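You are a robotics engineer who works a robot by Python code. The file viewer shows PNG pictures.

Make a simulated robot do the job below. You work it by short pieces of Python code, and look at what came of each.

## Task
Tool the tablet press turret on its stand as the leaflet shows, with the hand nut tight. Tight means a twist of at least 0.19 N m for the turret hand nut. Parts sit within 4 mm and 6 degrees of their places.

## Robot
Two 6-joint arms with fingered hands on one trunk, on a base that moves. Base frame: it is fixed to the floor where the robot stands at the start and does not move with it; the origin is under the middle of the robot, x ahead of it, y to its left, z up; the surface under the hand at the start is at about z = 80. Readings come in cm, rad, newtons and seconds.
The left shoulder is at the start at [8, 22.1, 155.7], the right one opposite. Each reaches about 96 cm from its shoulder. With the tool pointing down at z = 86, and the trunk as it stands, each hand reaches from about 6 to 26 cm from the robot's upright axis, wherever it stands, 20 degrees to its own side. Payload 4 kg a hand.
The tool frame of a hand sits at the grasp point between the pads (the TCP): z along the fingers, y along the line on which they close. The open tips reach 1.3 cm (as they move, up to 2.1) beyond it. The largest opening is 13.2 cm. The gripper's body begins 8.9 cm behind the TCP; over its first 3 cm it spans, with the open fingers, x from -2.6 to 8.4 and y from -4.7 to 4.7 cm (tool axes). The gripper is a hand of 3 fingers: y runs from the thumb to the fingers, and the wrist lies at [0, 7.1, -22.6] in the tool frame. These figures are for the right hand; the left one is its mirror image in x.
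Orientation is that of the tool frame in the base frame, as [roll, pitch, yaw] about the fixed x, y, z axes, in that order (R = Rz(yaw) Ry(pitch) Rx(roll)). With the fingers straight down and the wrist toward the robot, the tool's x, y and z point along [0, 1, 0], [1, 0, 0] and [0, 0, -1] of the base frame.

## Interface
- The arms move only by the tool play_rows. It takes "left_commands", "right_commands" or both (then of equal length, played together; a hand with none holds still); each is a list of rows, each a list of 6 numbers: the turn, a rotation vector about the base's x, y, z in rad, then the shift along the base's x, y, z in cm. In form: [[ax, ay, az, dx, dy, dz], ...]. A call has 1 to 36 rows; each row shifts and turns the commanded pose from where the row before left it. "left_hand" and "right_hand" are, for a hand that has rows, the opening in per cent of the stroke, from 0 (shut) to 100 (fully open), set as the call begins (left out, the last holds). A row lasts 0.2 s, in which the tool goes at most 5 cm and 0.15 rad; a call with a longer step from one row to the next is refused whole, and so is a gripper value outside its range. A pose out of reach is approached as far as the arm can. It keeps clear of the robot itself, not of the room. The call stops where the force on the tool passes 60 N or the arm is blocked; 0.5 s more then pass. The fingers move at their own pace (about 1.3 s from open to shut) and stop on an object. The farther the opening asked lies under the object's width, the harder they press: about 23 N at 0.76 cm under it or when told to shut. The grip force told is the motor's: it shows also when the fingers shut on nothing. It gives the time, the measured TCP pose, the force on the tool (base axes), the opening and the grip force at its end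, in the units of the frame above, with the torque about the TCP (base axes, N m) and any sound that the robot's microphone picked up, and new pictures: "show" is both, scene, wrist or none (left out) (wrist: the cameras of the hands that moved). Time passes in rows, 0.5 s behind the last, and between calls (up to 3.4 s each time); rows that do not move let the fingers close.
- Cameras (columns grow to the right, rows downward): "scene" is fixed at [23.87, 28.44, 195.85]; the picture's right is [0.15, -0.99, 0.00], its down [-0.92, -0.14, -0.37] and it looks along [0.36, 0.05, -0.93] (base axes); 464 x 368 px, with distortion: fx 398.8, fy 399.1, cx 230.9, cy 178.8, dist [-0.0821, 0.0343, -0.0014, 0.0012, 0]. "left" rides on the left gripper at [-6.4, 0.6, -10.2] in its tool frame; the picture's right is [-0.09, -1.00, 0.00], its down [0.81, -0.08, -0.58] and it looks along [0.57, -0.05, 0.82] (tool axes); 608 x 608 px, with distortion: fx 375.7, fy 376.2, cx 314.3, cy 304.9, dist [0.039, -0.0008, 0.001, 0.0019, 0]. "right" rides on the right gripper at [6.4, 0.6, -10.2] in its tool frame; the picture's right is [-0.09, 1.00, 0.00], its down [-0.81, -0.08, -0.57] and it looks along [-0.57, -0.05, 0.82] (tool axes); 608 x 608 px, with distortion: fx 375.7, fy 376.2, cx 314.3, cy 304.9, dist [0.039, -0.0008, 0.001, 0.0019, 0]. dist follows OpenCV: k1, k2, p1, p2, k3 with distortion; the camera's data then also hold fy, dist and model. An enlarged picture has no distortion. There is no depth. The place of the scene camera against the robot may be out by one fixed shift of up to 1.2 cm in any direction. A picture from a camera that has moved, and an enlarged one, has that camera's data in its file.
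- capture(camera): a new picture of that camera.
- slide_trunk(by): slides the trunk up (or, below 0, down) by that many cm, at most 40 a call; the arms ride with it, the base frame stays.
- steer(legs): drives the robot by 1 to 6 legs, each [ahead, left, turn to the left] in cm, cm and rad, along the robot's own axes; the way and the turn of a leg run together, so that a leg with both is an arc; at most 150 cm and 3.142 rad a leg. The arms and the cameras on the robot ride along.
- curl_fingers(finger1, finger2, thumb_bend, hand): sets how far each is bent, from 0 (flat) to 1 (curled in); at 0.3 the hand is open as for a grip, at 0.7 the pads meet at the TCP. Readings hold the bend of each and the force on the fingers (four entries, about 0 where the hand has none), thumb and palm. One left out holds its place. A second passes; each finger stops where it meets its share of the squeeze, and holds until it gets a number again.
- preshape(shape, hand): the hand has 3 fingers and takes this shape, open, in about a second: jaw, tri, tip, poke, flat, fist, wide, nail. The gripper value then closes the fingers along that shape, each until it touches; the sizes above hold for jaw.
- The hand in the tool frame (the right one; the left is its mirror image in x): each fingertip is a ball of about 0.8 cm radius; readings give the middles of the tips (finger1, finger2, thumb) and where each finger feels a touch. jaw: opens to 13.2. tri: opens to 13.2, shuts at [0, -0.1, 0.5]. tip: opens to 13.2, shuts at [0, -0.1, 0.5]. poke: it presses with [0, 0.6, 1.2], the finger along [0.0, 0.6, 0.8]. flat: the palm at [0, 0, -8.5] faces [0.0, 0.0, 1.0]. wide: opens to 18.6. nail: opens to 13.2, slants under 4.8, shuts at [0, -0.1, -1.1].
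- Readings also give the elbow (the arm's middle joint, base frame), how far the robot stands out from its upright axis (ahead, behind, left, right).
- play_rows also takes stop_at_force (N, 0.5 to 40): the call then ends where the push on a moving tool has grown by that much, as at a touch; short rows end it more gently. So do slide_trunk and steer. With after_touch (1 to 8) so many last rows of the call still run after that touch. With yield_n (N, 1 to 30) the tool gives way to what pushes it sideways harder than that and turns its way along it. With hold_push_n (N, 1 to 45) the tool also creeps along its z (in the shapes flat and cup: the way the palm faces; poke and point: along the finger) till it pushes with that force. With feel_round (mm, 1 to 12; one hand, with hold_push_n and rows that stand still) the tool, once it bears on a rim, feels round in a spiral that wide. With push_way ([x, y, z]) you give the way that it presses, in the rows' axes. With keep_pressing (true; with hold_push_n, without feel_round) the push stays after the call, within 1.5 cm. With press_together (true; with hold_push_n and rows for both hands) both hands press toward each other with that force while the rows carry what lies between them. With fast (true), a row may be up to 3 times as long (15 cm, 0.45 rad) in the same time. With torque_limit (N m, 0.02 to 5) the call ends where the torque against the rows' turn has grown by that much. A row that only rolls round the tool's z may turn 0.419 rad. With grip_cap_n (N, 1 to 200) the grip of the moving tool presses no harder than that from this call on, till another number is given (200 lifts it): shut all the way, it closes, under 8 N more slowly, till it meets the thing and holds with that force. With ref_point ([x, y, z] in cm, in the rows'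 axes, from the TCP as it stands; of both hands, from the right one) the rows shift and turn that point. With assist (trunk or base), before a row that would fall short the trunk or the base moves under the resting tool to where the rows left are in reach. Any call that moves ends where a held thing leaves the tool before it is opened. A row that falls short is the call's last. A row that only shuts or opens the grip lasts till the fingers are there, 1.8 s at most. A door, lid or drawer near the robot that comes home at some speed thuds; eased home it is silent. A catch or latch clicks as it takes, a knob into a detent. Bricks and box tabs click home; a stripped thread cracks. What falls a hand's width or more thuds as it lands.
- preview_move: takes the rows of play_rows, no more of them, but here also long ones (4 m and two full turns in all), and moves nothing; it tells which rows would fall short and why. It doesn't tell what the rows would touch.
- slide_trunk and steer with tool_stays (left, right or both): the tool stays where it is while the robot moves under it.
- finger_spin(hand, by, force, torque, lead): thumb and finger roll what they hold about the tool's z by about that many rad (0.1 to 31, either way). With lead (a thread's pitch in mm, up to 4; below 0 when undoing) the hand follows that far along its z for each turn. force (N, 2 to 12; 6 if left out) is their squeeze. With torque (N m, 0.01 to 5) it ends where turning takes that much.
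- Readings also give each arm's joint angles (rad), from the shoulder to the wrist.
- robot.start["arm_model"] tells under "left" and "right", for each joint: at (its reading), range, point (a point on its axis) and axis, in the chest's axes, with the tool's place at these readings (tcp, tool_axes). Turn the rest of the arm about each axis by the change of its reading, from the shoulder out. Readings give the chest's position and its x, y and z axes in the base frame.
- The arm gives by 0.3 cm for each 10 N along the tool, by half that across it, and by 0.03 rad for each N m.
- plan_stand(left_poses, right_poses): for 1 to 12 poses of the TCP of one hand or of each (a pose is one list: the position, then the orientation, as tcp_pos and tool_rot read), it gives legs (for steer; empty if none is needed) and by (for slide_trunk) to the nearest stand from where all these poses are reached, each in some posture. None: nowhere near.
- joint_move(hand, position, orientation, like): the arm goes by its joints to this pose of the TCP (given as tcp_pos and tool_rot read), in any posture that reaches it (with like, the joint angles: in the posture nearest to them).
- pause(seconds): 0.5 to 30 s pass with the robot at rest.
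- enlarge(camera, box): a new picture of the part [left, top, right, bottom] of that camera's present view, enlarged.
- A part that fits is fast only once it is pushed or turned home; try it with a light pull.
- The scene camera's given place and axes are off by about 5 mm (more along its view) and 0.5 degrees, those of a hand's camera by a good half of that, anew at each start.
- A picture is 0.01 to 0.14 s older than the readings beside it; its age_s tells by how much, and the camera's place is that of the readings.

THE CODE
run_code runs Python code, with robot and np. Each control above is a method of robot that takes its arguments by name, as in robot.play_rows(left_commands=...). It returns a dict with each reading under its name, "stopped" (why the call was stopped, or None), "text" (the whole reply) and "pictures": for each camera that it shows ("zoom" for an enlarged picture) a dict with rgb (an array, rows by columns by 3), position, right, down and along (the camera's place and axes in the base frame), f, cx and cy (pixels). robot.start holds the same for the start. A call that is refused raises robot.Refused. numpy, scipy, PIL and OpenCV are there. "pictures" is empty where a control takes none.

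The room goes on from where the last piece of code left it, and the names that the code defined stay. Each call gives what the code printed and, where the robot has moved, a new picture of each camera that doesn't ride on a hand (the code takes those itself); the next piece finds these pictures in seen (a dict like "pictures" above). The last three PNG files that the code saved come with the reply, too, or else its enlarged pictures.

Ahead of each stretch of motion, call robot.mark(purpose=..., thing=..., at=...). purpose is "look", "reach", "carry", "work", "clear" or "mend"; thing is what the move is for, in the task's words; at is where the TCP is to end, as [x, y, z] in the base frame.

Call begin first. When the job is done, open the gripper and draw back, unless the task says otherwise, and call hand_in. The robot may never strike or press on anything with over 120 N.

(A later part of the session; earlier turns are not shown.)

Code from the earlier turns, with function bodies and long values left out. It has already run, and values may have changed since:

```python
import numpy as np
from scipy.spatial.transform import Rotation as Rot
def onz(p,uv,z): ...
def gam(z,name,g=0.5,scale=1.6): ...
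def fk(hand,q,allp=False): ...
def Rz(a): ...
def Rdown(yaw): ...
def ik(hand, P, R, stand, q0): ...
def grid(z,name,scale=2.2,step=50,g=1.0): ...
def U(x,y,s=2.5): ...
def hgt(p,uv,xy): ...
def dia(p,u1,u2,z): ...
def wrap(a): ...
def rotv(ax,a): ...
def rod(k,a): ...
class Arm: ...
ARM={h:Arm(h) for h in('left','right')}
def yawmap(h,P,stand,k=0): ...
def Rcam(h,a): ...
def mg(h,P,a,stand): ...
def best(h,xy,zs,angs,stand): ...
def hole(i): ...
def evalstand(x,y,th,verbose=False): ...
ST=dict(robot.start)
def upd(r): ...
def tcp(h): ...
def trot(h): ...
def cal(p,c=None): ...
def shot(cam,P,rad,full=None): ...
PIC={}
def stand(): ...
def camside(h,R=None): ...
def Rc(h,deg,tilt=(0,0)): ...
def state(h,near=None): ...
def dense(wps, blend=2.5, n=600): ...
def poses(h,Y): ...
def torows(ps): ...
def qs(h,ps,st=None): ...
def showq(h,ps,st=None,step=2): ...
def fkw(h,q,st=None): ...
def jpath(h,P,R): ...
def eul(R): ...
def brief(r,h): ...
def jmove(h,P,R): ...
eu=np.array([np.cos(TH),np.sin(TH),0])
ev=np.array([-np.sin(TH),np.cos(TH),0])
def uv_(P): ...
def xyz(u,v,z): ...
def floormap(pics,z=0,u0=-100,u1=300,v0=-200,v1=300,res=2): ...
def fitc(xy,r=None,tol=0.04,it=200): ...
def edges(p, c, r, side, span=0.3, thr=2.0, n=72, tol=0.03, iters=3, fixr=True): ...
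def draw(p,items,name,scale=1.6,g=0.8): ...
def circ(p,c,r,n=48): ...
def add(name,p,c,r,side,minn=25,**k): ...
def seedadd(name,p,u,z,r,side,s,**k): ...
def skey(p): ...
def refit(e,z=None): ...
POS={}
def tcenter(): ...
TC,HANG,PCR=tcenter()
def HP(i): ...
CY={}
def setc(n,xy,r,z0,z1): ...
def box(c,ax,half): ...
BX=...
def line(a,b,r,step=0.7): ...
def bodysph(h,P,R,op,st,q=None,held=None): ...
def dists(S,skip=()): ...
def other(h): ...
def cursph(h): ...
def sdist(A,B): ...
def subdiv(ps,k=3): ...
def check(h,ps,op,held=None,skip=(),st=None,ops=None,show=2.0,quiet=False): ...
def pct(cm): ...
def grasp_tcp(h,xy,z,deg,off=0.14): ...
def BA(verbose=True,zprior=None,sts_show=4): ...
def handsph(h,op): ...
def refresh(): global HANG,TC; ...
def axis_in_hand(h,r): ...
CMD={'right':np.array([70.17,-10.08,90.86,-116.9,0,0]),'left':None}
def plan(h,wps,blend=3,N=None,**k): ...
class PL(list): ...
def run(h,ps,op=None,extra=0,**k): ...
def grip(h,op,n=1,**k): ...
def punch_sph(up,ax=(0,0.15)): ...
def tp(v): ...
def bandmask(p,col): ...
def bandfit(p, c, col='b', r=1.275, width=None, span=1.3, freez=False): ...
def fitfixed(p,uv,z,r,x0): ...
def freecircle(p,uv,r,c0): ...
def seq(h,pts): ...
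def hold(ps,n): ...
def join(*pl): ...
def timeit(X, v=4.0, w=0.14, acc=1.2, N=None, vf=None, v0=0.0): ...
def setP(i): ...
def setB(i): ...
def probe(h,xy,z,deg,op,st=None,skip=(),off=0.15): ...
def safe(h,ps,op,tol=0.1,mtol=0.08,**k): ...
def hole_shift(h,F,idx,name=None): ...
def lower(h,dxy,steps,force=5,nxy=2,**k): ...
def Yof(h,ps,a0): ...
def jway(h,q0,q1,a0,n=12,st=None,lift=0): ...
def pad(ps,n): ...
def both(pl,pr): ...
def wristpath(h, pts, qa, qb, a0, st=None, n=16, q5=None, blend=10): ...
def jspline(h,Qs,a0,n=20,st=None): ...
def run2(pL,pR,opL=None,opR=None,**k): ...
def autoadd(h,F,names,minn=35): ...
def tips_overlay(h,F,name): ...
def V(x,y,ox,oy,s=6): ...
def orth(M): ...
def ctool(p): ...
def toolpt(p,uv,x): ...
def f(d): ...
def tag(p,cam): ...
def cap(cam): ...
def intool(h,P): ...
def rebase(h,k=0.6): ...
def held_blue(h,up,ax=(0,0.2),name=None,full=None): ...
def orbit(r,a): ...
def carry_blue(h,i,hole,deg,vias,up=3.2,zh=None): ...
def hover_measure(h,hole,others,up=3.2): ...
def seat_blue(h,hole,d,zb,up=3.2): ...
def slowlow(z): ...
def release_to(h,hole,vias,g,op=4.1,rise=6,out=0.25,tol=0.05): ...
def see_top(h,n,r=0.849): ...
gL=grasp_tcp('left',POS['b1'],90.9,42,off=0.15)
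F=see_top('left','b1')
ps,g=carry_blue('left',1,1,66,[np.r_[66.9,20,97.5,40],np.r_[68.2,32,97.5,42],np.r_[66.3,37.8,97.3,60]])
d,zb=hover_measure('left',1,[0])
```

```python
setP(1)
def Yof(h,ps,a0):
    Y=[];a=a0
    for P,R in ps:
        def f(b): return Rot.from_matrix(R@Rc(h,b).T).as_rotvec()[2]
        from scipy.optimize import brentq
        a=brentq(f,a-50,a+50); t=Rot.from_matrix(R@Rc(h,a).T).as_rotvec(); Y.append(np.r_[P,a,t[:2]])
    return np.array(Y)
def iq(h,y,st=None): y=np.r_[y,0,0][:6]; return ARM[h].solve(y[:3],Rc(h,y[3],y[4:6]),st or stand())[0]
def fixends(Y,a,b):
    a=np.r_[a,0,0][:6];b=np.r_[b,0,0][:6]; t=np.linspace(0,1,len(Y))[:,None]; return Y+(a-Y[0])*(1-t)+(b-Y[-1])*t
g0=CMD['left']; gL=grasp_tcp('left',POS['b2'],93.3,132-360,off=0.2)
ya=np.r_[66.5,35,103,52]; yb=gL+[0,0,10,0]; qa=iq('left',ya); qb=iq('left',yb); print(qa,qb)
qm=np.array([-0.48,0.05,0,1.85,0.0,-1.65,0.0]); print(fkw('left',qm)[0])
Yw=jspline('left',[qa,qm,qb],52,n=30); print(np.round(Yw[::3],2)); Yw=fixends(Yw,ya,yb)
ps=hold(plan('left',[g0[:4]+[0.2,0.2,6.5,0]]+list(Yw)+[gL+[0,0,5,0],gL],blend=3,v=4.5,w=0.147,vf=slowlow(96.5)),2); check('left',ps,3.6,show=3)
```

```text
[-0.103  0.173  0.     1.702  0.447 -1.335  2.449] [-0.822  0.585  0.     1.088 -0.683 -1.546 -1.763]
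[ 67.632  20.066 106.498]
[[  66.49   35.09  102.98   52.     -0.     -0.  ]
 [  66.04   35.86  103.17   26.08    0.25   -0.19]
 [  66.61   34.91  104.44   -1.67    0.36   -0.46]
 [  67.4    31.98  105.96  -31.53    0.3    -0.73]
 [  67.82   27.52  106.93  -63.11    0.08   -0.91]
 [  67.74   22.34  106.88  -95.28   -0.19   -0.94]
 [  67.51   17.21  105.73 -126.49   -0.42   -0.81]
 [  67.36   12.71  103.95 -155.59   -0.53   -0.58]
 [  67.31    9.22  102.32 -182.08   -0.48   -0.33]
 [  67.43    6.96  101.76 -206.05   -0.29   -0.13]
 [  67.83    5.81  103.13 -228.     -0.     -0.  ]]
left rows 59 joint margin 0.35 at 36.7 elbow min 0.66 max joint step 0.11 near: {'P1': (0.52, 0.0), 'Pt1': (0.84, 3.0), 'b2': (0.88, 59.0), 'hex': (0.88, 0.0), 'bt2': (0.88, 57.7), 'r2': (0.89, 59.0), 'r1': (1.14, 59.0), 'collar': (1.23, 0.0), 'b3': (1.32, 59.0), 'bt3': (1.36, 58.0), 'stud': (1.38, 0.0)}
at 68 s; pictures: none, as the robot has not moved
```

```python
def relang(X):
    Rr=Rot.from_rotvec(np.c_[X[:,4:6],np.zeros(len(X))])*Rot.from_rotvec(np.c_[np.zeros((len(X),2)),np.radians(X[:,3])]); return (Rr[1:]*Rr[:-1].inv()).magnitude()
def timeit(X,v=4.0,w=0.14,acc=1.2,N=None,vf=None,v0=0.0):
    d=np.diff(X,axis=0); lin=np.linalg.norm(d[:,:3],axis=1); ds=np.maximum(lin,relang(X)*v/w)+1e-9
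    lim=np.full(len(X),float(v))
    if vf: lim=np.minimum(lim,[vf(x) for x in X])
    T=d[:,:3]/ds[:,None]; kap=np.linalg.norm(np.diff(T,axis=0),axis=1)/ds[1:]; lim[1:-1]=np.minimum(lim[1:-1],np.maximum(0.8,np.sqrt(1.3*acc/(kap+1e-6))))
    lim[0]=0.15+v0; lim[-1]=0.15
    for i in range(1,len(X)): lim[i]=min(lim[i],np.sqrt(lim[i-1]**2+2*acc*ds[i-1]))
    for i in range(len(X)-2,-1,-1): lim[i]=min(lim[i],np.sqrt(lim[i+1]**2+2*acc*ds[i]))
    t=np.r_[0,np.cumsum(ds/((lim[1:]+lim[:-1])/2))]; n=max(int(np.ceil(t[-1])),N or 1); u=np.linspace(0,t[-1],n+1)
    return np.array([np.interp(u,t,X[:,k]) for k in range(6)]).T
p1=hold(plan('left',[g0[:4]+[0.2,0.2,6.5,0]]+list(Yw[:16]),blend=3,v=4.5,w=0.147,vf=lambda x:1.8 if x[2]<96.5 else 4.5),2); print(len(p1)-1)
pall=hold(plan('left',[g0[:4]+[0.2,0.2,6.5,0]]+list(Yw)+[gL+[0,0,5,0]],blend=3,v=4.5,w=0.24,vf=lambda x:1.8 if x[2]<96.5 else 4.5),2); print(len(pall)-1)
safe('left',pall,3.6); 
if len(pall)<=37:
    robot.mark(purpose='reach',thing='blue lower punch',at=list(gL[:3]))
    r=run('left',pall,op=3.6,fast=True); CMD['left'][3]+=360; F=see_top('left','b2'); grid(F,'a.png',1.2,g=0.8)
```

```text
29
36
left rows 36 joint margin 0.35 at 23.3 elbow min 0.92 max joint step 0.2 near: {'P1': (0.52, 0.0), 'Pt1': (0.84, 3.0), 'hex': (0.88, 0.0), 'collar': (1.23, 0.0), 'stud': (1.38, 0.0)}
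t 76.0 stop None left tcp [67.84, 5.51, 98.32] cam 131.9 z-axis [-0.001 -0.001 -1.   ] F [-0.1, 0.5, 0.2] T [0.0, 0.05, 0.01] open 3.66 grip 0.1 q [-0.82, 0.6, 0.0, 0.918, -0.695, -1.422, -1.663] chest 155.29
  >> left joints allow a turn about the tool's z of: [1.047, -0.698]
   err [ 0.032 -0.13   0.02  -0.071 -0.001  0.001]
   off aim [ 0.14 -0.16  0.02]
b2 in hand [-0.07  0.05  4.33] world [67.94  5.47 93.99]
at 76 s; pictures: scene, a.png
```

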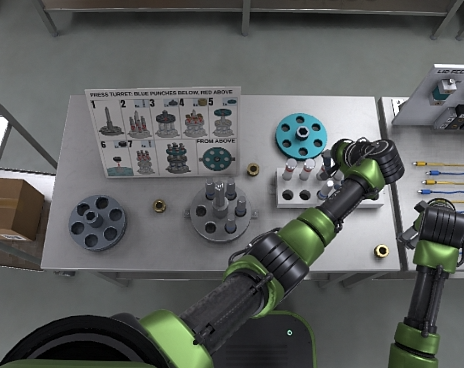

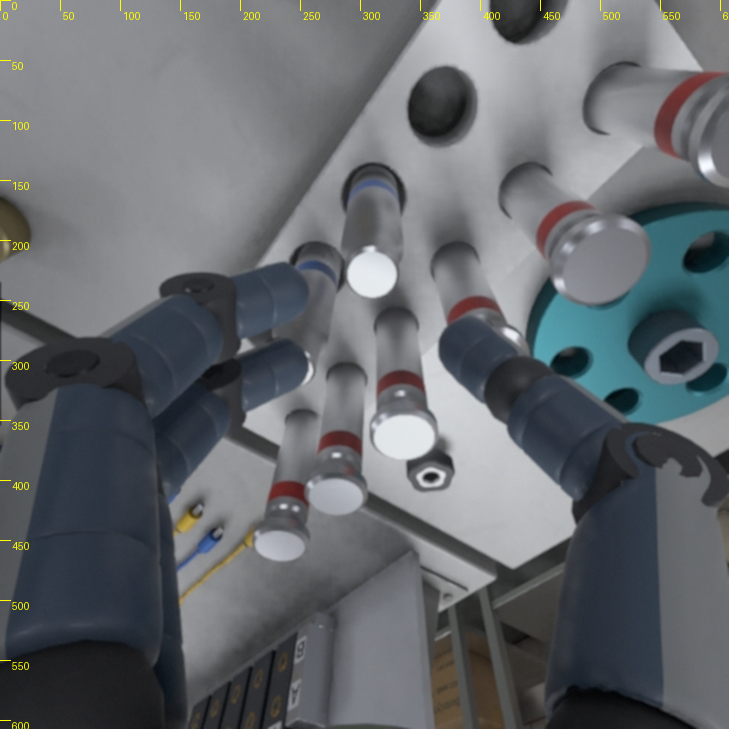

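```python
def slide(by,**k):
    z0=ST['chest position'][2]; r=upd(robot.slide_trunk(by=float(by),**k)); stays=k.get('tool_stays')
    for h in('left','right'):
        if stays not in(h,'both'): CMD[h][2]+=by
        brief(r,h)
    return r
r=slide(-5.1); F=see_top('left','b2')
ps,g=carry_blue('left',2,0,126,[np.r_[60,12,99.5,135],np.r_[48.3,27,99.5,140],np.r_[47.8,38,99.5,138],np.r_[53,43.5,99.3,128]],up=0.85)
```

```text
t 77.2 stop None left tcp [67.87, 5.55, 93.11] cam 132.0 z-axis [-0.001 -0.001 -1.   ] F [0.6, 0.1, -0.5] T [-0.01, 0.01, 0.01] open 3.66 grip 0.0 q [-0.82, 0.602, 0.0, 0.906, -0.696, -1.414, -1.656] chest 150.53
t 77.2 stop None right tcp [55.08, -13.79, 95.9] cam -125.1 z-axis [ 0.003  0.005 -1.   ] F [1.5, -0.6, 0.3] T [0.02, 0.01, 0.01] open 3.79 grip 0.0 q [0.279, -0.323, 0.0, 2.14, -0.321, -1.192, -2.634] chest 150.53
   off aim [ 0.02 -0.05 -0.05]
b2 in hand [-0.06  0.06 -0.79] world [67.85  5.46 93.99]
left rows 24 joint margin 0.23 at 11.3 elbow min 0.89 max joint step 0.15 near: {'base': (0.84, 24.0), 'r2': (0.87, 0.0), 'bt3': (1.13, 0.0), 'b3': (1.36, 0.0), 'r1': (1.52, 0.0), 'hex': (1.66, 24.0)}
left rows 4 joint margin 0.49 at 0.0 elbow min 1.88 max joint step 0.03 near: {'hex': (0.84, 3.3), 'stud': (1.66, 2.0), 'collar': (1.7, 4.0)}
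at 77 s; pictures: scene, 190_zoom.png
```

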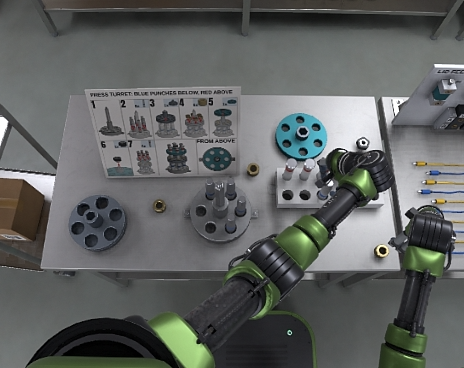

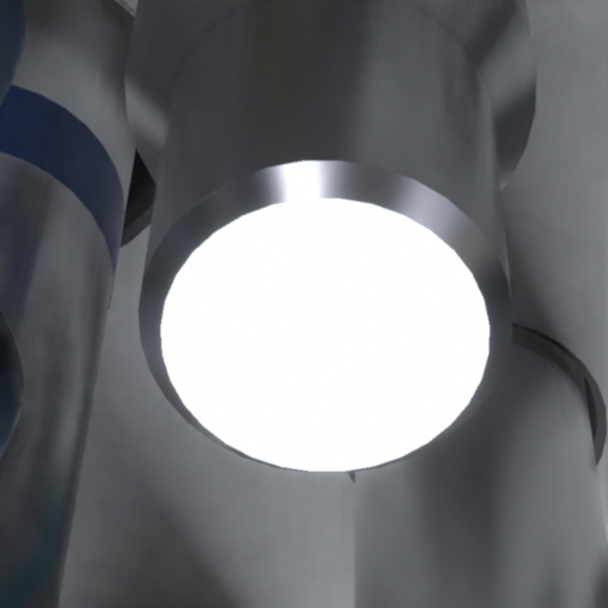

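```python
r=grip('left',0,n=2); F=cap('left'); grid(F,'a.png',1.2,g=0.8); top,head=held_blue('left',0.8,full=F)
print(robot.preview_move(left_commands=torows(ps))['text'])
```

```text
t 79.2 stop None left tcp [67.9, 5.75, 93.16] cam 132.0 z-axis [-0.001 -0.001 -1.   ] F [0.0, -0.5, -0.1] T [-0.04, 0.02, 0.01] open 1.27 grip 15.8 q [-0.819, 0.6, 0.0, 0.906, -0.696, -1.414, -1.656] chest 150.53
  >> left joints allow a turn about the tool's z of: [1.047, -0.698]
   tips [[-1.19, 1.38, 0.54], [1.25, 0.64, 0.39], [0.05, -1.5, 0.25]] ff [7.1, 4.7, 0.1, 0.1, 9.3, 0.0] meanF [0.04, -0.29, 0.03]
top [-0.22  0.08 -0.96] 70 band [-0.01  0.07  7.59] [-0.03  0.06  6.39] 25 0.002 0.001 head [ 0.11  0.06 12.04] world [67.97  5.52 81.11]
every row is in reach
left fingertips at the last pose, as now bent (base frame): [[55.5, 40.9, 97.0], [57.6, 39.4, 97.1], [58.6, 41.6, 97.2]]
at 79 s; pictures: scene, a.png
```

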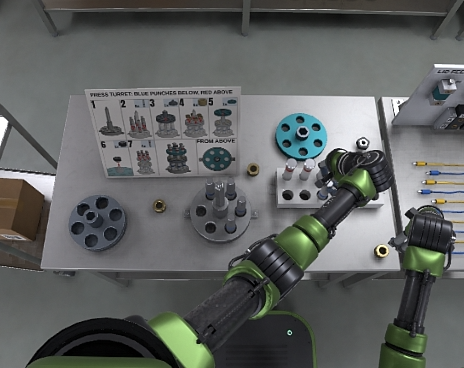

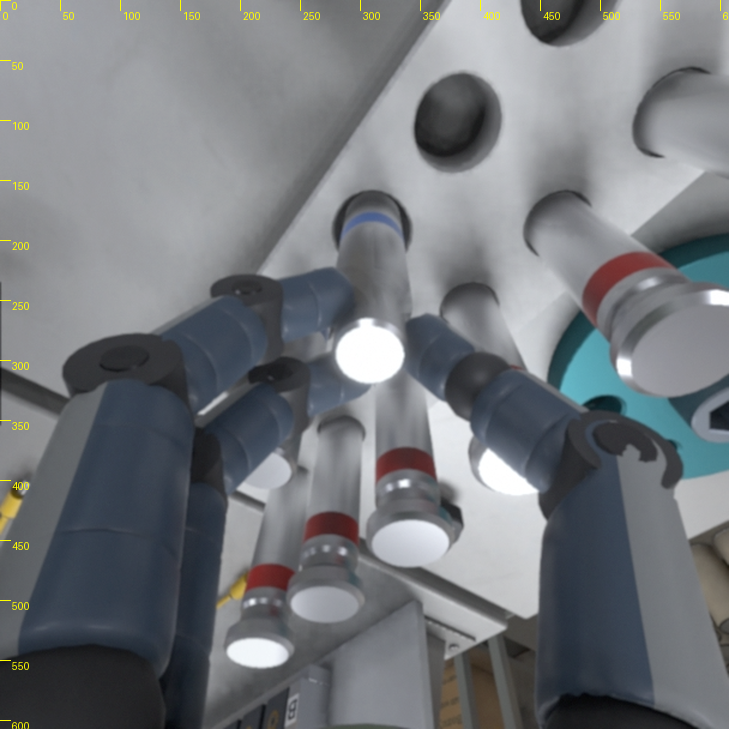

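```python
robot.mark(purpose='carry',thing='blue lower punch',at=[g[0],g[1],94.0])
g0=CMD['left']; r=run('left',plan('left',[g0[:4]+[0,0,2.5,0]],v=1.5,acc=1.0)); print(r['left_fingertips'],r['left_finger forces'])
F=cap('left'); top,head=held_blue('left',0.8,full=F); grid(F,'a.png',1.2,g=0.8)
```

```text
t 80.3 stop None left tcp [67.95, 5.69, 95.67] cam 132.0 z-axis [-0.003  0.    -1.   ] F [-0.9, -0.4, -4.4] T [-0.01, 0.03, 0.02] open 1.03 grip 22.5 q [-0.82, 0.586, 0.0, 1.004, -0.688, -1.48, -1.71] chest 150.54
  >> left joints allow a turn about the tool's z of: [1.047, -0.873]
   err [ 0.047  0.175 -0.013 -0.014  0.     0.003]
[[-1.19, 1.56, 0.48], [1.24, -0.02, 0.23], [0.05, -1.28, 0.25]] [17.7, 8.3, 0.0, 0.1, 16.9, 0.0]
top [-0.29  0.24 -0.98] 72 band [0.01 0.06 7.57] [-0.01  0.08  6.37] 22 0.002 0.002 head [ 0.19 -0.04 12.02] world [68.08  5.39 83.72]
at 80 s; pictures: scene, a.png
```

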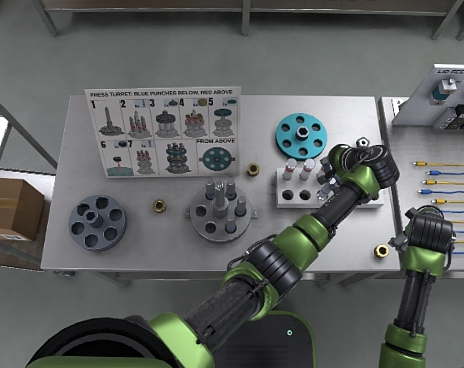

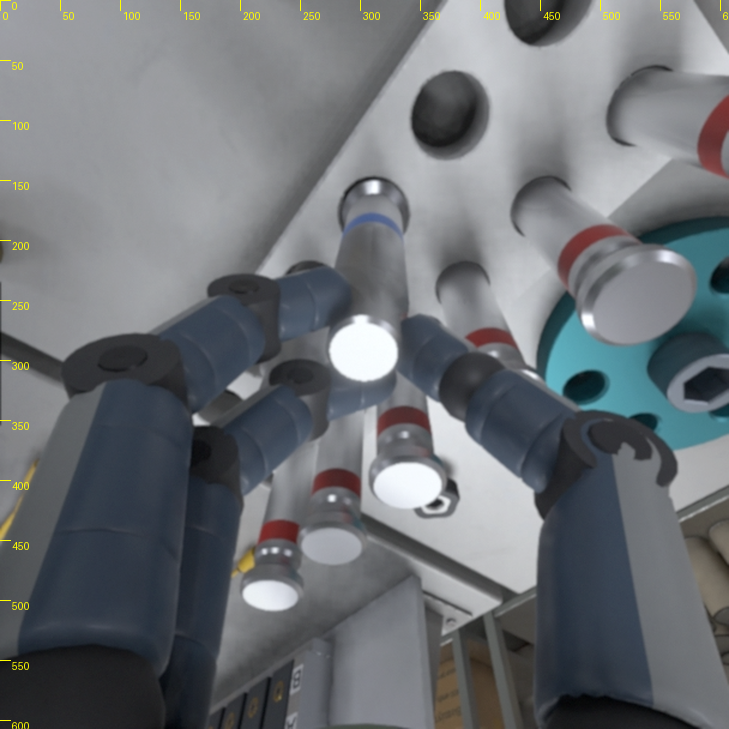

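```python
g0=CMD['left']; g=grasp_tcp('left',HP(0),97.4,126,off=0.0)
ps=plan('left',[g0[:4]+[0,0,3.6,0],np.r_[60,12,99.5,135],np.r_[48.3,27,99.5,140],np.r_[47.8,38,99.5,138],np.r_[53,43.5,99.3,128],g+[0,0,1.2,0],g],blend=3,v=3.0,acc=0.7,vf=lambda x:1.6 if x[2]<98 and x[1]<10 else 4)
safe('left',ps,1.2,held=punch_sph(1.0),skip=('rack','bench'))
r=run('left',ps); print(r['left_fingertips'],r['left_finger forces']); d,zb=hover_measure('left',0,[5],up=1.0)
```

```text
left rows 26 joint margin 0.23 at 11.7 elbow min 0.99 max joint step 0.12 near: {'base': (0.84, 26.0), 'hex': (1.63, 26.0), 'bt3': (1.76, 0.0)}
t 85.9 stop None left tcp [57.23, 40.6, 97.49] cam 126.1 z-axis [ 0.001  0.006 -1.   ] F [0.2, -0.4, -5.8] T [-0.05, 0.01, 0.05] open 0.97 grip 22.7 q [-0.171, -0.079, 0.0, 1.969, -0.419, -1.319, -2.508] chest 150.59
  >> left joints allow a turn about the tool's z of: [0.349, -1.047]
   err [-0.127  0.077  0.09   0.084  0.006 -0.001]
[[-1.19, 1.56, 0.48], [1.19, 0.22, 0.34], [-0.01, -1.24, 0.21]] [21.5, 8.7, 0.0, 0.1, 17.6, 0.1]
   off aim [-0.11  0.12  0.11]
top [-0.19  0.33 -0.82] 70 band [-0.16 -0.15  7.73] [-0.14 -0.08  6.53] 19 0.002 0.002 head [-0.13 -0.4  12.18] world [57.53 41.06 85.35]
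hole 0 [0.18 0.06] 1.868 24
hole 5 [0.15 0.06] 1.829 70
correction [-0.03 -0.48] bottom 84.99
at 86 s; pictures: scene, a.png, b.png
```

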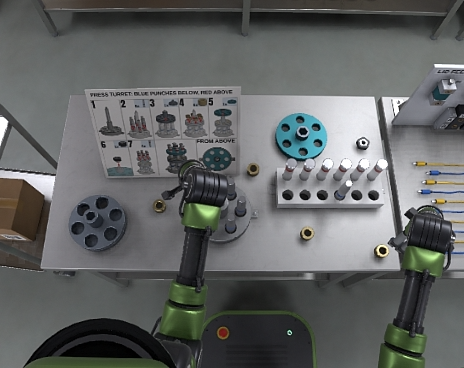

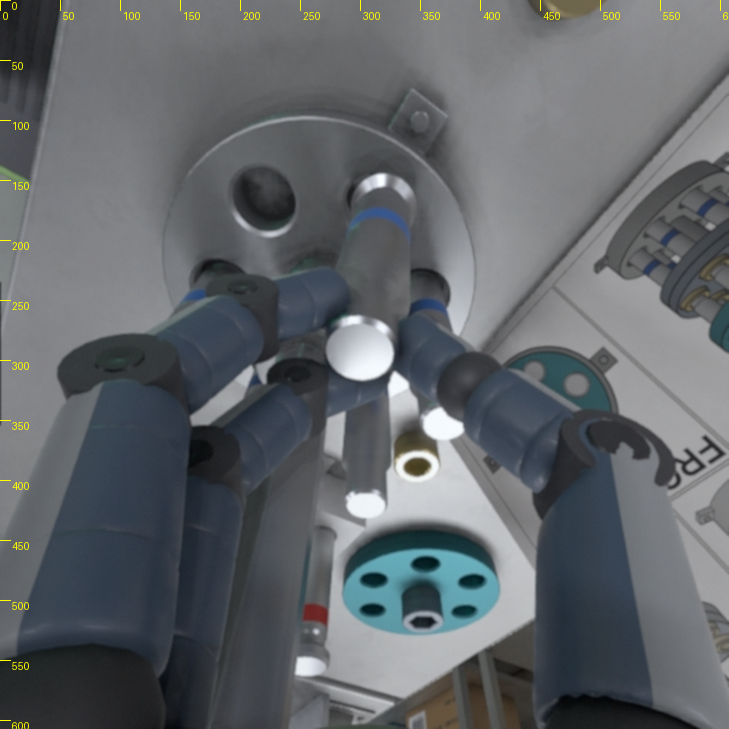

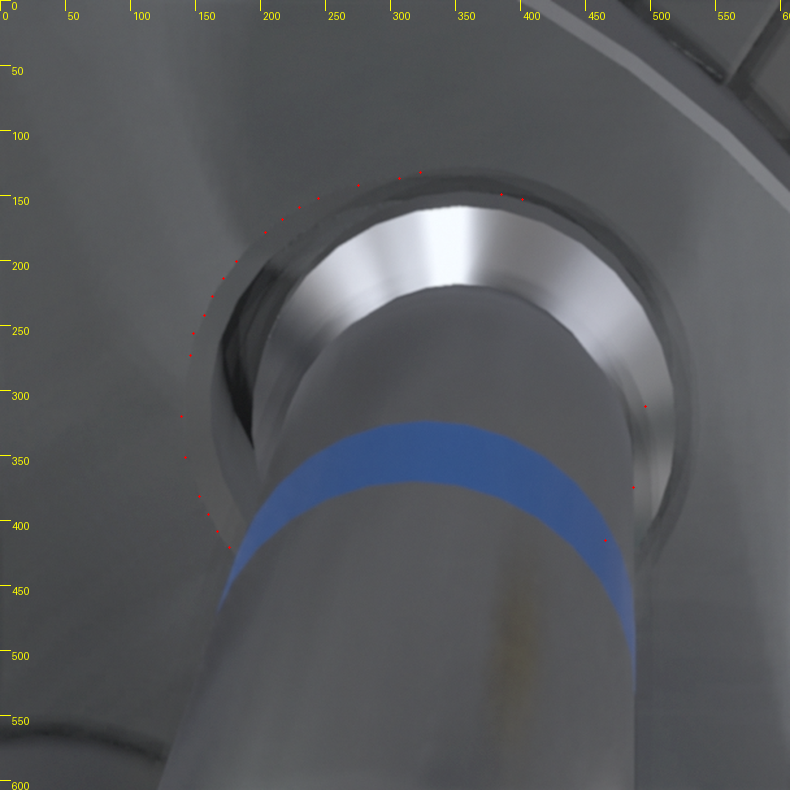

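```python
def seat_blue(h,hole,d,zb,up=3.2):
    D=zb-81.5; steps=[.15,.25,.3,.3,.3]; mid=D-0.55-1.3; n=int(np.ceil(mid/0.5)); steps+=[mid/n]*n+[.25]+[.15]*7
    r=lower(h,d,steps,force=6)
    F=cap(h); top,head=held_blue(h,up,full=F); hs=hole_shift(h,F,[hole],'a.png'); print('top z',round(top[2],2)); return r
r=seat_blue('left',0,d,zb,up=0.85)
```

```text
t 89.5 stop stopped in row 16 (left hand): the force on the tool changed by as much as was asked; the commanded pose now lies on the row's line, as far along as the tool got left tcp [57.3, 40.31, 93.98] cam 126.1 z-axis [ 0.003  0.004 -1.   ] F [-0.4, -0.2, -4.3] T [-0.02, -0.01, -0.03] open 1.03 grip 23.1 q [-0.185, -0.093, 0.0, 1.88, -0.438, -1.23, -2.45] chest 150.58
  >> left joints allow a turn about the tool's z of: [0.349, -1.222]
  >> stopped in row 16 (left hand): the force on the tool changed by as much as was asked; the commanded pose now lies on the row's line, as far along as the tool got
   went down 3.51 of 4.24
top [-0.2   0.35 -0.89] 67 band [-0.13 -0.09  7.67] [-0.12 -0.03  6.47] 19 0.001 0.002 head [-0.07 -0.32 12.12] world [57.64 40.46 81.89]
hole 0 [0.25 0.01] 1.826 48
top z 94.89
at 90 s; pictures: scene, a.png
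```

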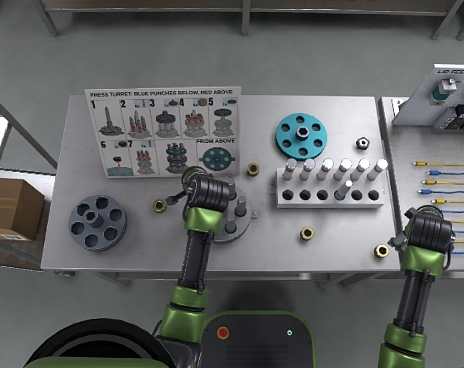

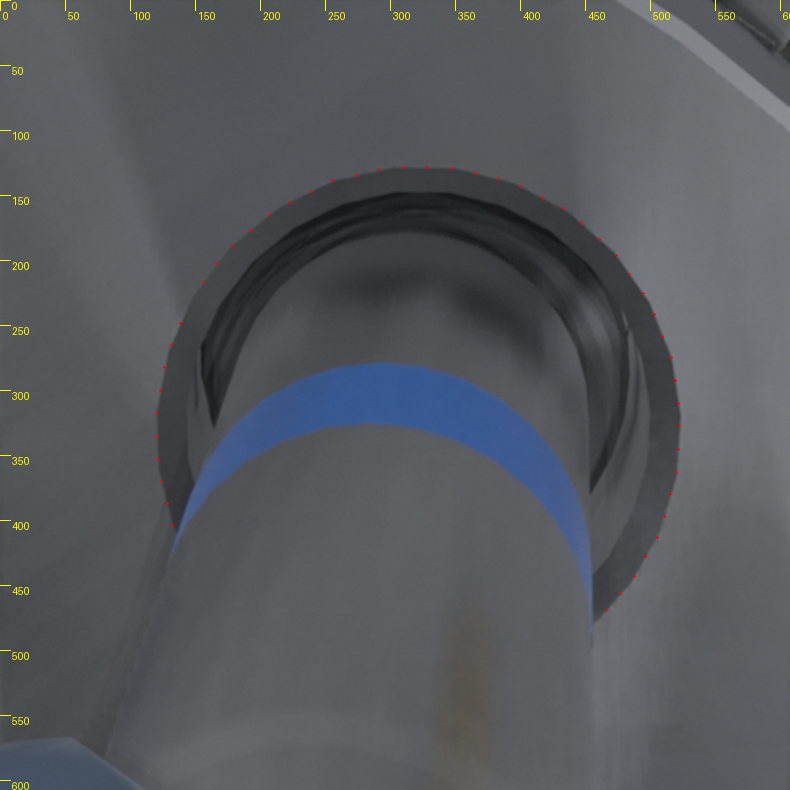

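```python
setP(0)
for deg in(118,122,126,130,134): print(probe('left',POS['b3'],93.3,deg,3.4,skip=('b3','bt3')),'|',probe('left',HP(5),94.15,deg,2.4,off=0.0),'|',probe('left',HP(5),94.15,deg,1.0,off=0.0))
gL=grasp_tcp('left',POS['b3']+[-0.2,0.05,0],93.3,128,off=0.27)
ps=release_to('left',0,[np.r_[51.5,43,100,132],np.r_[48,36,100,138],np.r_[49.5,25,100,138],np.r_[60,8,100.3,132]],gL,op=3.5,rise=5)
robot.mark(purpose='reach',thing='blue lower punch',at=list(gL[:3]))
r=run('left',ps,op=3.5); F=see_top('left','b3'); grid(F,'a.png',1.0,g=0.8)
```

```text
118 m0.69 r3 0.03 r2 1.74 |  118 m0.50 Pt0 0.43 hex 0.53 |  118 m0.50 hex 0.53 Pt0 0.69
 122 m0.65 r3 0.27 r2 1.55 |  122 m0.56 Pt0 0.33 hex 0.66 |  122 m0.56 Pt0 0.61 hex 0.66
 126 m0.59 r3 0.52 r2 1.39 |  126 m0.57 Pt0 0.28 hex 0.80 |  126 m0.57 Pt0 0.57 hex 0.80
 130 m0.53 r3 0.79 r2 1.27 |  130 m0.58 Pt0 0.27 hex 0.86 |  130 m0.58 Pt0 0.57 hex 0.86
 134 m0.46 r3 1.06 r2 1.19 |  134 m0.59 Pt0 0.31 hex 0.61 |  134 m0.59 Pt0 0.60 hex 0.61
left rows 26 joint margin 0.22 at 15.0 elbow min 0.62 max joint step 0.19 near: {'hex': (0.39, 0.0), 'Pt0': (0.46, 0.0), 'P0': (0.51, 0.0), 'r3': (0.8, 26.0), 'bt3': (0.83, 24.7), 'b3': (0.83, 26.0), 'stud': (1.21, 0.0), 'r2': (1.25, 26.0), 'collar': (1.51, 0.0), 'other arm': (1.87, 24.7)}
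t 96.0 stop None left tcp [68.64, 0.61, 93.23] cam 128.1 z-axis [-0.002  0.006 -1.   ] F [-0.9, 0.1, 0.1] T [-0.01, -0.05, -0.01] open 3.51 grip 0.1 q [-0.876, 0.768, 0.0, 0.609, -0.717, -1.312, -1.583] chest 150.56
  >> left joints allow a turn about the tool's z of: [1.047, -0.175]
   err [ 0.189  0.013 -0.07   0.09   0.006  0.002]
   off aim [ 0.24 -0.08 -0.07]
b3 in hand [ 0.17  0.11 -0.74] world [68.73  0.24 93.96]
at 96 s; pictures: scene, a.png
```

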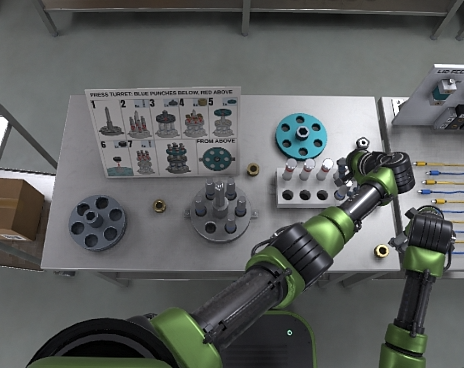

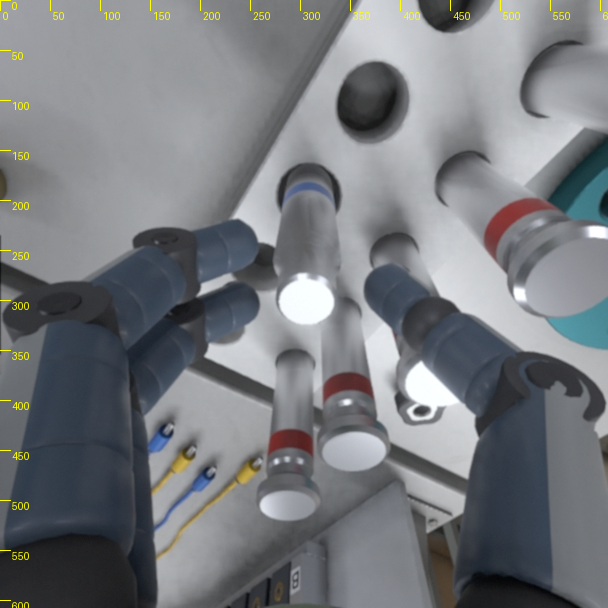

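```python
dd=F['Rt']@[0.12,-0.1,0]; c=CMD['left']; r=run('left',seq('left',[np.r_[c[:2]+dd[:2],c[2]]]),op=0,extra=3); print(r['left_fingertips'],r['left_finger forces'])
F=cap('left'); top,head=held_blue('left',0.8,full=F); grid(F,'a.png',1.0,g=0.8)
```

```text
t 97.4 stop None left tcp [68.68, 0.65, 93.11] cam 128.1 z-axis [-0.004  0.004 -1.   ] F [0.4, 0.0, -0.1] T [-0.03, 0.06, 0.08] open 1.02 grip 22.9 q [-0.874, 0.777, 0.0, 0.592, -0.719, -1.304, -1.578] chest 150.56
  >> left joints allow a turn about the tool's z of: [1.047, -0.175]
   err [-0.065  0.135 -0.146  0.09   0.004  0.004]
[[-1.17, 1.43, 0.43], [1.17, 1.23, 0.49], [0.06, -1.27, 0.4]] [5.9, 5.5, 0.0, 0.0, 10.9, 0.0]
top [ 0.07  0.23 -0.75] 70 band [0.2  0.24 7.8 ] [0.19 0.24 6.6 ] 25 0.003 0.003 head [ 0.28  0.24 12.25] world [68.73  0.22 81.01]
at 97 s; pictures: scene, a.png
```

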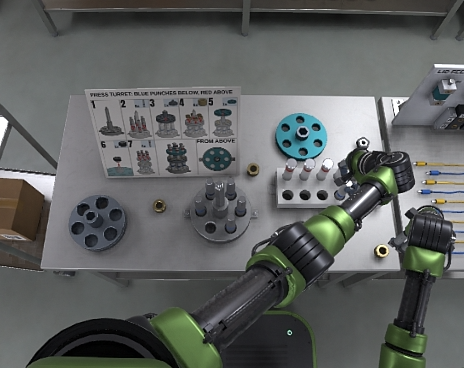

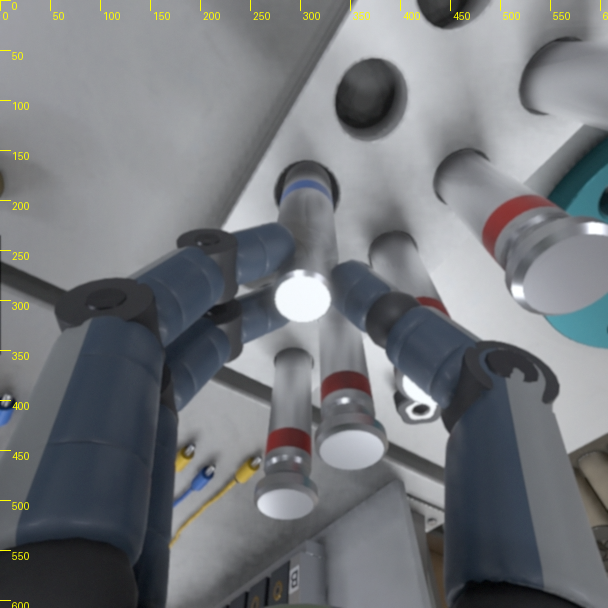

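```python
for n in('b3','bt3'): CY.pop(n,None)
g0=CMD['left']; g=grasp_tcp('left',HP(5)+[-0.1,0],97.6,128,off=-0.1)
ps=plan('left',[g0[:4]+[0,0,6.2,0],np.r_[60,8,99.6,132],np.r_[49,26,99.6,136],np.r_[48.7,35.5,99.5,132],g+[0,0,1.2,0],g],blend=3,v=3.0,acc=0.7,vf=lambda x:1.4 if x[2]<98 and x[1]<10 else 4)
safe('left',ps,1.2,held=punch_sph(0.8),skip=('rack','bench'))
robot.mark(purpose='carry',thing='blue lower punch',at=[g[0],g[1],94.1])
r=run('left',ps); print(r['left_fingertips'],r['left_finger forces'])
F=rebase('left'); grid(F,'a.png',1.2,g=0.8); top,head=held_blue('left',0.8,full=F); hs=hole_shift('left',F,[5,4,0],'b.png'); print(HP(5)-head[:2])
```

```text
left rows 25 joint margin 0.25 at 14.0 elbow min 0.58 max joint step 0.14 near: {'r3': (0.72, 0.0), 'base': (0.84, 25.0), 'r2': (1.62, 0.0)}
t 102.8 stop None left tcp [52.6, 37.07, 97.53] cam 128.0 z-axis [-0.002  0.002 -1.   ] F [-0.3, -0.2, -4.5] T [-0.02, 0.01, -0.02] open 1.09 grip 23.0 q [-0.298, -0.187, 0.0, 2.079, -0.496, -1.393, -2.367] chest 150.53
  >> left joints allow a turn about the tool's z of: [0.524, -0.873]
   err [-0.042  0.223 -0.07   0.033  0.002  0.002]
[[-1.26, 1.35, 0.57], [1.17, 1.23, 0.49], [0.07, -1.2, 0.34]] [13.2, 12.0, 0.0, 0.0, 21.0, 0.0]
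   off aim [-0.05  0.09 -0.05]
top [ 0.08  0.33 -0.79] 71 band [0.17 0.   7.76] [0.18 0.05 6.56] 21 0.002 0.002 head [ 0.23 -0.17 12.21] world [52.83 36.78 85.35]
hole 5 [ 0.14 -0.03] 1.834 38
hole 0 [ 0.11 -0.05] 1.82 51
[-0.014  0.131]
at 103 s; pictures: scene, a.png, b.png
```

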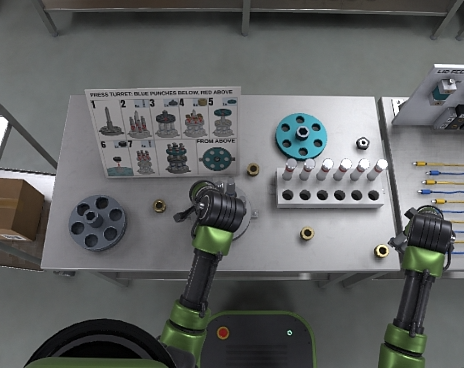

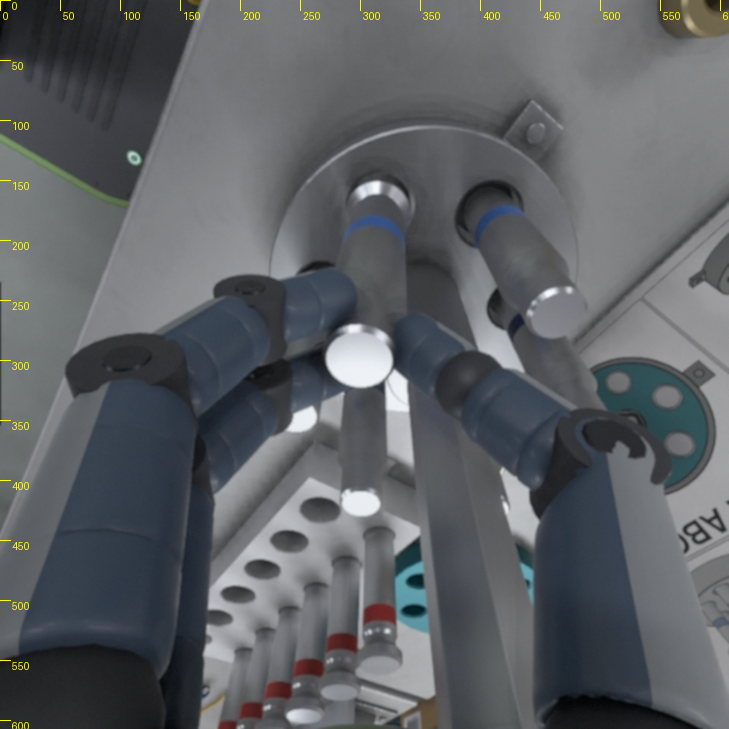

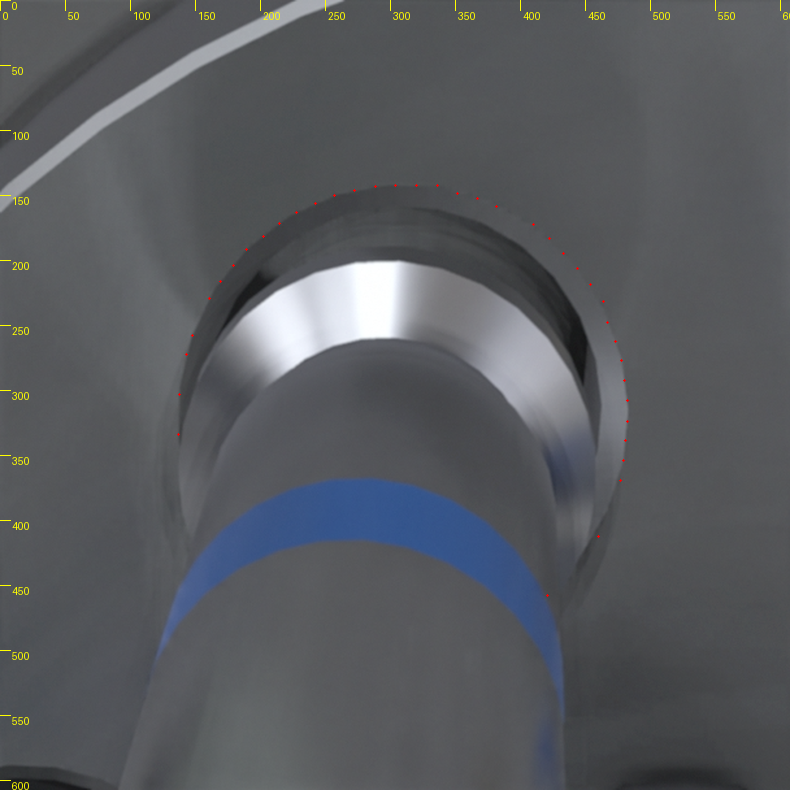

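```python
r=seat_blue('left',5,np.array([0.11,0.09]),head[2]-0.36,up=0.8); setP(5)
PP=np.array([POS['p%d'%i] for i in range(6)]); DC=PP.mean(0); DA=np.degrees(np.mean([wrap(np.arctan2(*(PP[i]-DC)[1::-1])-i*np.pi/3) for i in range(6)])); print('die table',DC,'pocket angle',DA)
ps_=cal(PIC['s_dt']); pl_=cal(PIC['l0_dt'])
grid(PIC['l0_dt'],'b.png',1.8,g=0.55)
hv=[U(*u) for u in[(364,337),(438,348),(454,418),(400,473),(327,461),(314,395)]]; hc=np.mean(hv,0); print('hub top',hgt(ps_,U(384,405),DC),hgt(ps_,hc,DC))
zt=hgt(ps_,hc,DC)[2]; Vv=onz(ps_,hv,zt); print(np.degrees(np.arctan2(*(Vv-Vv.mean(0))[:,1::-1].T))%60,np.linalg.norm(Vv-Vv.mean(0),axis=1))
pt_=cal(PIC['s_tur'])
for n,u in [('collar',(572,368)),('hex top edge',(561,141)),('hex top',(559,133)),('stud top',(556,107))]: print(n,hgt(pt_,U(*u),TC))
Vv=onz(pt_,[U(*u) for u in[(496,176),(560,209),(625,176),(625,107),(560,72),(496,107)]],hgt(pt_,U(561,141),TC)[2]); print(Vv.mean(0),np.degrees(np.arctan2(*(Vv-Vv.mean(0))[:,1::-1].T))%60,np.linalg.norm(Vv-Vv.mean(0),axis=1),np.degrees(HANG))
e=onz(ps_,U(868,440),DC[2]); print('rim',np.linalg.norm(e-DC),'seam',hgt(ps_,U(888,460),e),'bottom',hgt(ps_,U(904,485),e))
```

```text
t 106.6 stop stopped in row 16 (left hand): the force on the tool changed by as much as was asked; the commanded pose now lies on the row's line, as far along as the tool got left tcp [52.77, 37.03, 93.98] cam 128.0 z-axis [-0.     0.001 -1.   ] F [1.0, -0.8, -1.3] T [0.01, 0.0, 0.01] open 1.13 grip 23.2 q [-0.298, -0.201, 0.0, 1.986, -0.506, -1.297, -2.314] chest 150.52
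  >> left joints allow a turn about the tool's z of: [0.524, -1.047]
  >> stopped in row 16 (left hand): the force on the tool changed by as much as was asked; the commanded pose now lies on the row's line, as far along as the tool got
   went down 3.55 of 4.24
top [ 0.05  0.31 -0.83] 72 band [ 0.2  -0.02  7.72] [0.21 0.03 6.52] 21 0.001 0.002 head [ 0.3  -0.19 12.17] world [53.08 36.69 81.93]
hole 5 [ 0.25 -0.12] 1.829 45
top z 94.93
die table [49.41  70.329 83.689] pocket angle -0.32870068535376834
hub top [49.434 70.315 89.263] [49.417 70.325 89.291]
[30.396 30.269 28.454 29.233 29.097 30.302] [1.526 1.522 1.474 1.493 1.5   1.415]
collar [58.225 34.76  91.533]
hex top edge [ 58.225  34.758 104.822]
hex top [ 58.219  34.786 105.24 ]
stud top [ 58.213  34.816 106.568]
[ 58.224  34.77  104.822] [9.199 9.046 8.939 8.341 9.575 9.54 ] [1.36  1.33  1.374 1.363 1.363 1.366] [  98.545   38.545  -21.455  -81.455 -141.455  158.545]
rim 8.288808825320283 seam [51.593 62.299 82.056] bottom [51.522 62.355 80.301]
at 107 s; pictures: scene, a.png, b.png
```

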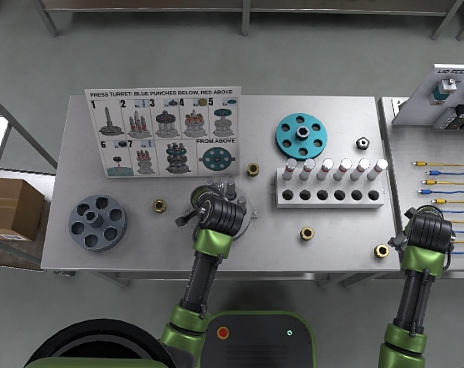

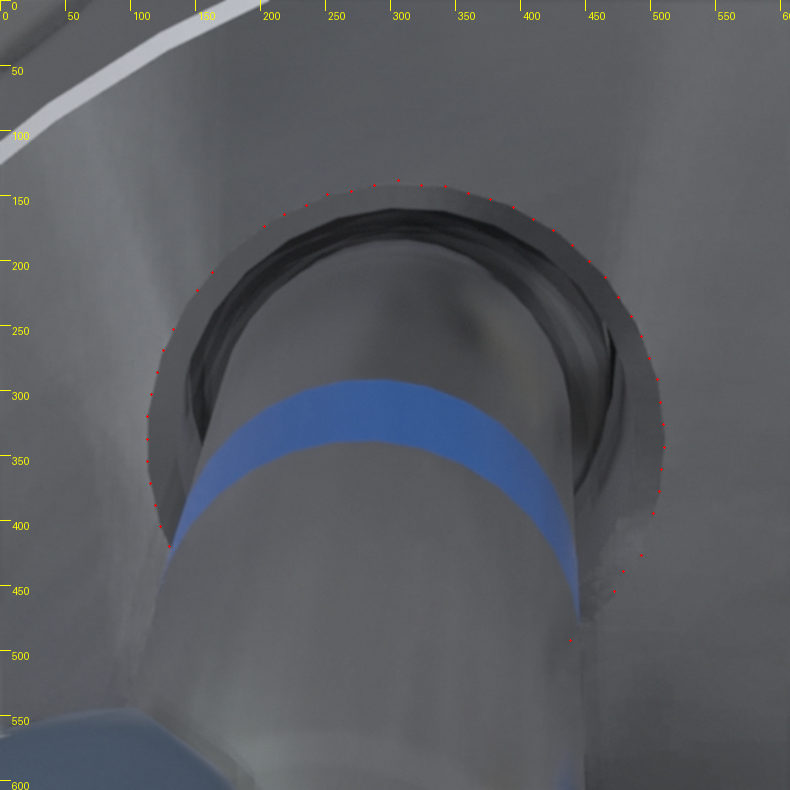

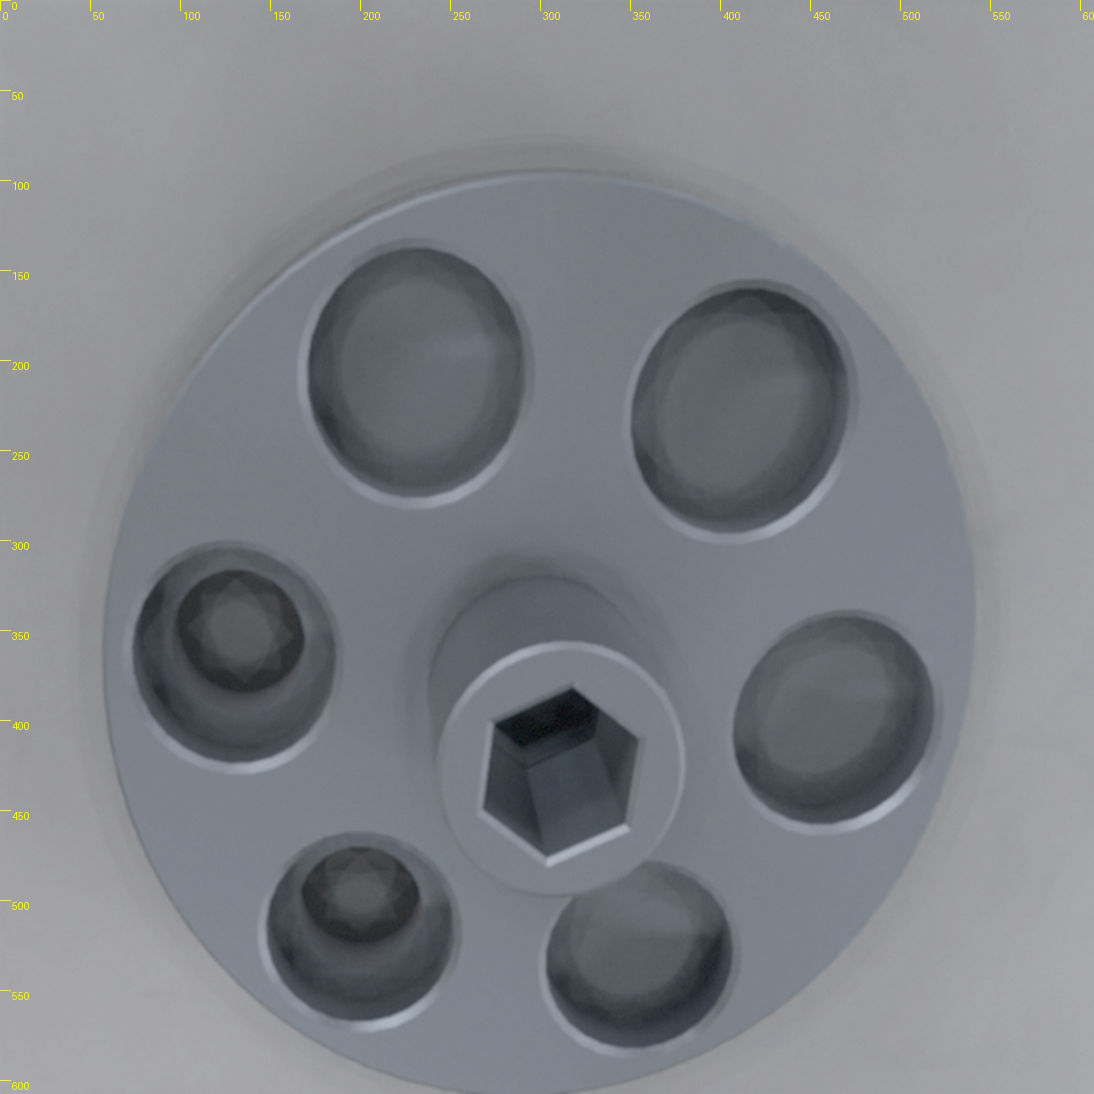

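```python
setc('dt',DC,8.3,80,83.7); setc('dthub',DC,2.2,80,89.3); CY['base'][4]=83.8;CY['collar'][4]=91.55;CY['hex'][4]=105.25;CY['stud'][4]=106.6
BX['bench']=box(xyz(75.8,-30,77.3),[eu,ev,[0,0,1]],[30.3,110,3])
for n in('d0','d1','d2','d3'): setc(n,POS[n],1.9,80,82.6)
s0=stand()
def mm(h,P,deg,st): 
    q=qs(h,[(np.array(P,float),Rc(h,deg))],st)[0]; return '%5.2f'%min(ARM[h].margin(q),q[3]-0.21)
for tz in(150.1,154,158):
    st=s0[:3]+(tz,); print('trunk',tz)
    for deg in(100,110,120,130,140): print('  place',deg,[mm('left',P,deg,st) for P in((58.2,34.8,99.5),(58.2,34.8,115.5),(56,46,116))],' mid',[mm('left',(52,60,106),deg+a,st) for a in(15,35,50)],' pick',[mm('left',(49.4,70.3,z),deg+a,st) for a in(21,81) for z in(88.3,98)])
```

```text
trunk 150.1
  place 100 [' 0.13', ' 0.04', '-0.11']  mid ['-0.00', ' 0.07', ' 0.32']  pick [' 0.22', ' 0.16', ' 0.80', ' 0.57']
  place 110 [' 0.33', ' 0.17', '-0.04']  mid ['-0.10', ' 0.24', ' 0.40']  pick ['-0.03', '-0.05', ' 0.70', ' 0.47']
  place 120 [' 0.51', ' 0.16', ' 0.09']  mid [' 0.07', ' 0.40', ' 0.33']  pick [' 0.00', '-0.02', ' 0.59', ' 0.37']
  place 130 [' 0.52', ' 0.10', ' 0.16']  mid [' 0.24', ' 0.37', ' 0.24']  pick [' 0.25', ' 0.18', ' 0.49', ' 0.27']
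  place 140 [' 0.43', ' 0.04', ' 0.11']  mid [' 0.40', ' 0.28', ' 0.15']  pick [' 0.48', ' 0.37', ' 0.38', ' 0.17']
trunk 154
  place 100 [' 0.16', ' 0.07', '-0.10']  mid [' 0.01', ' 0.09', ' 0.36']  pick [' 0.26', ' 0.18', ' 0.90', ' 0.66']
  place 110 [' 0.36', ' 0.21', '-0.03']  mid ['-0.10', ' 0.28', ' 0.51']  pick ['-0.01', '-0.04', ' 0.79', ' 0.56']
  place 120 [' 0.55', ' 0.27', ' 0.12']  mid [' 0.09', ' 0.45', ' 0.42']  pick [' 0.02', '-0.01', ' 0.69', ' 0.46']
  place 130 [' 0.62', ' 0.21', ' 0.26']  mid [' 0.28', ' 0.47', ' 0.33']  pick [' 0.29', ' 0.21', ' 0.58', ' 0.36']
  place 140 [' 0.52', ' 0.13', ' 0.22']  mid [' 0.45', ' 0.38', ' 0.24']  pick [' 0.54', ' 0.41', ' 0.48', ' 0.25']
trunk 158
  place 100 [' 0.18', ' 0.09', '-0.10']  mid [' 0.03', ' 0.11', ' 0.41']  pick [' 0.31', ' 0.21', ' 1.00', ' 0.76']
  place 110 [' 0.40', ' 0.25', '-0.01']  mid ['-0.10', ' 0.31', ' 0.58']  pick [' 0.00', '-0.03', ' 0.89', ' 0.66']
  place 120 [' 0.61', ' 0.38', ' 0.15']  mid [' 0.11', ' 0.50', ' 0.52']  pick [' 0.04', '-0.00', ' 0.79', ' 0.55']
  place 130 [' 0.72', ' 0.31', ' 0.31']  mid [' 0.31', ' 0.57', ' 0.43']  pick [' 0.34', ' 0.24', ' 0.68', ' 0.45']
  place 140 [' 0.62', ' 0.23', ' 0.33']  mid [' 0.50', ' 0.48', ' 0.32']  pick [' 0.61', ' 0.46', ' 0.58', ' 0.34']
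at 107 s; pictures: none, as the robot has not moved
```

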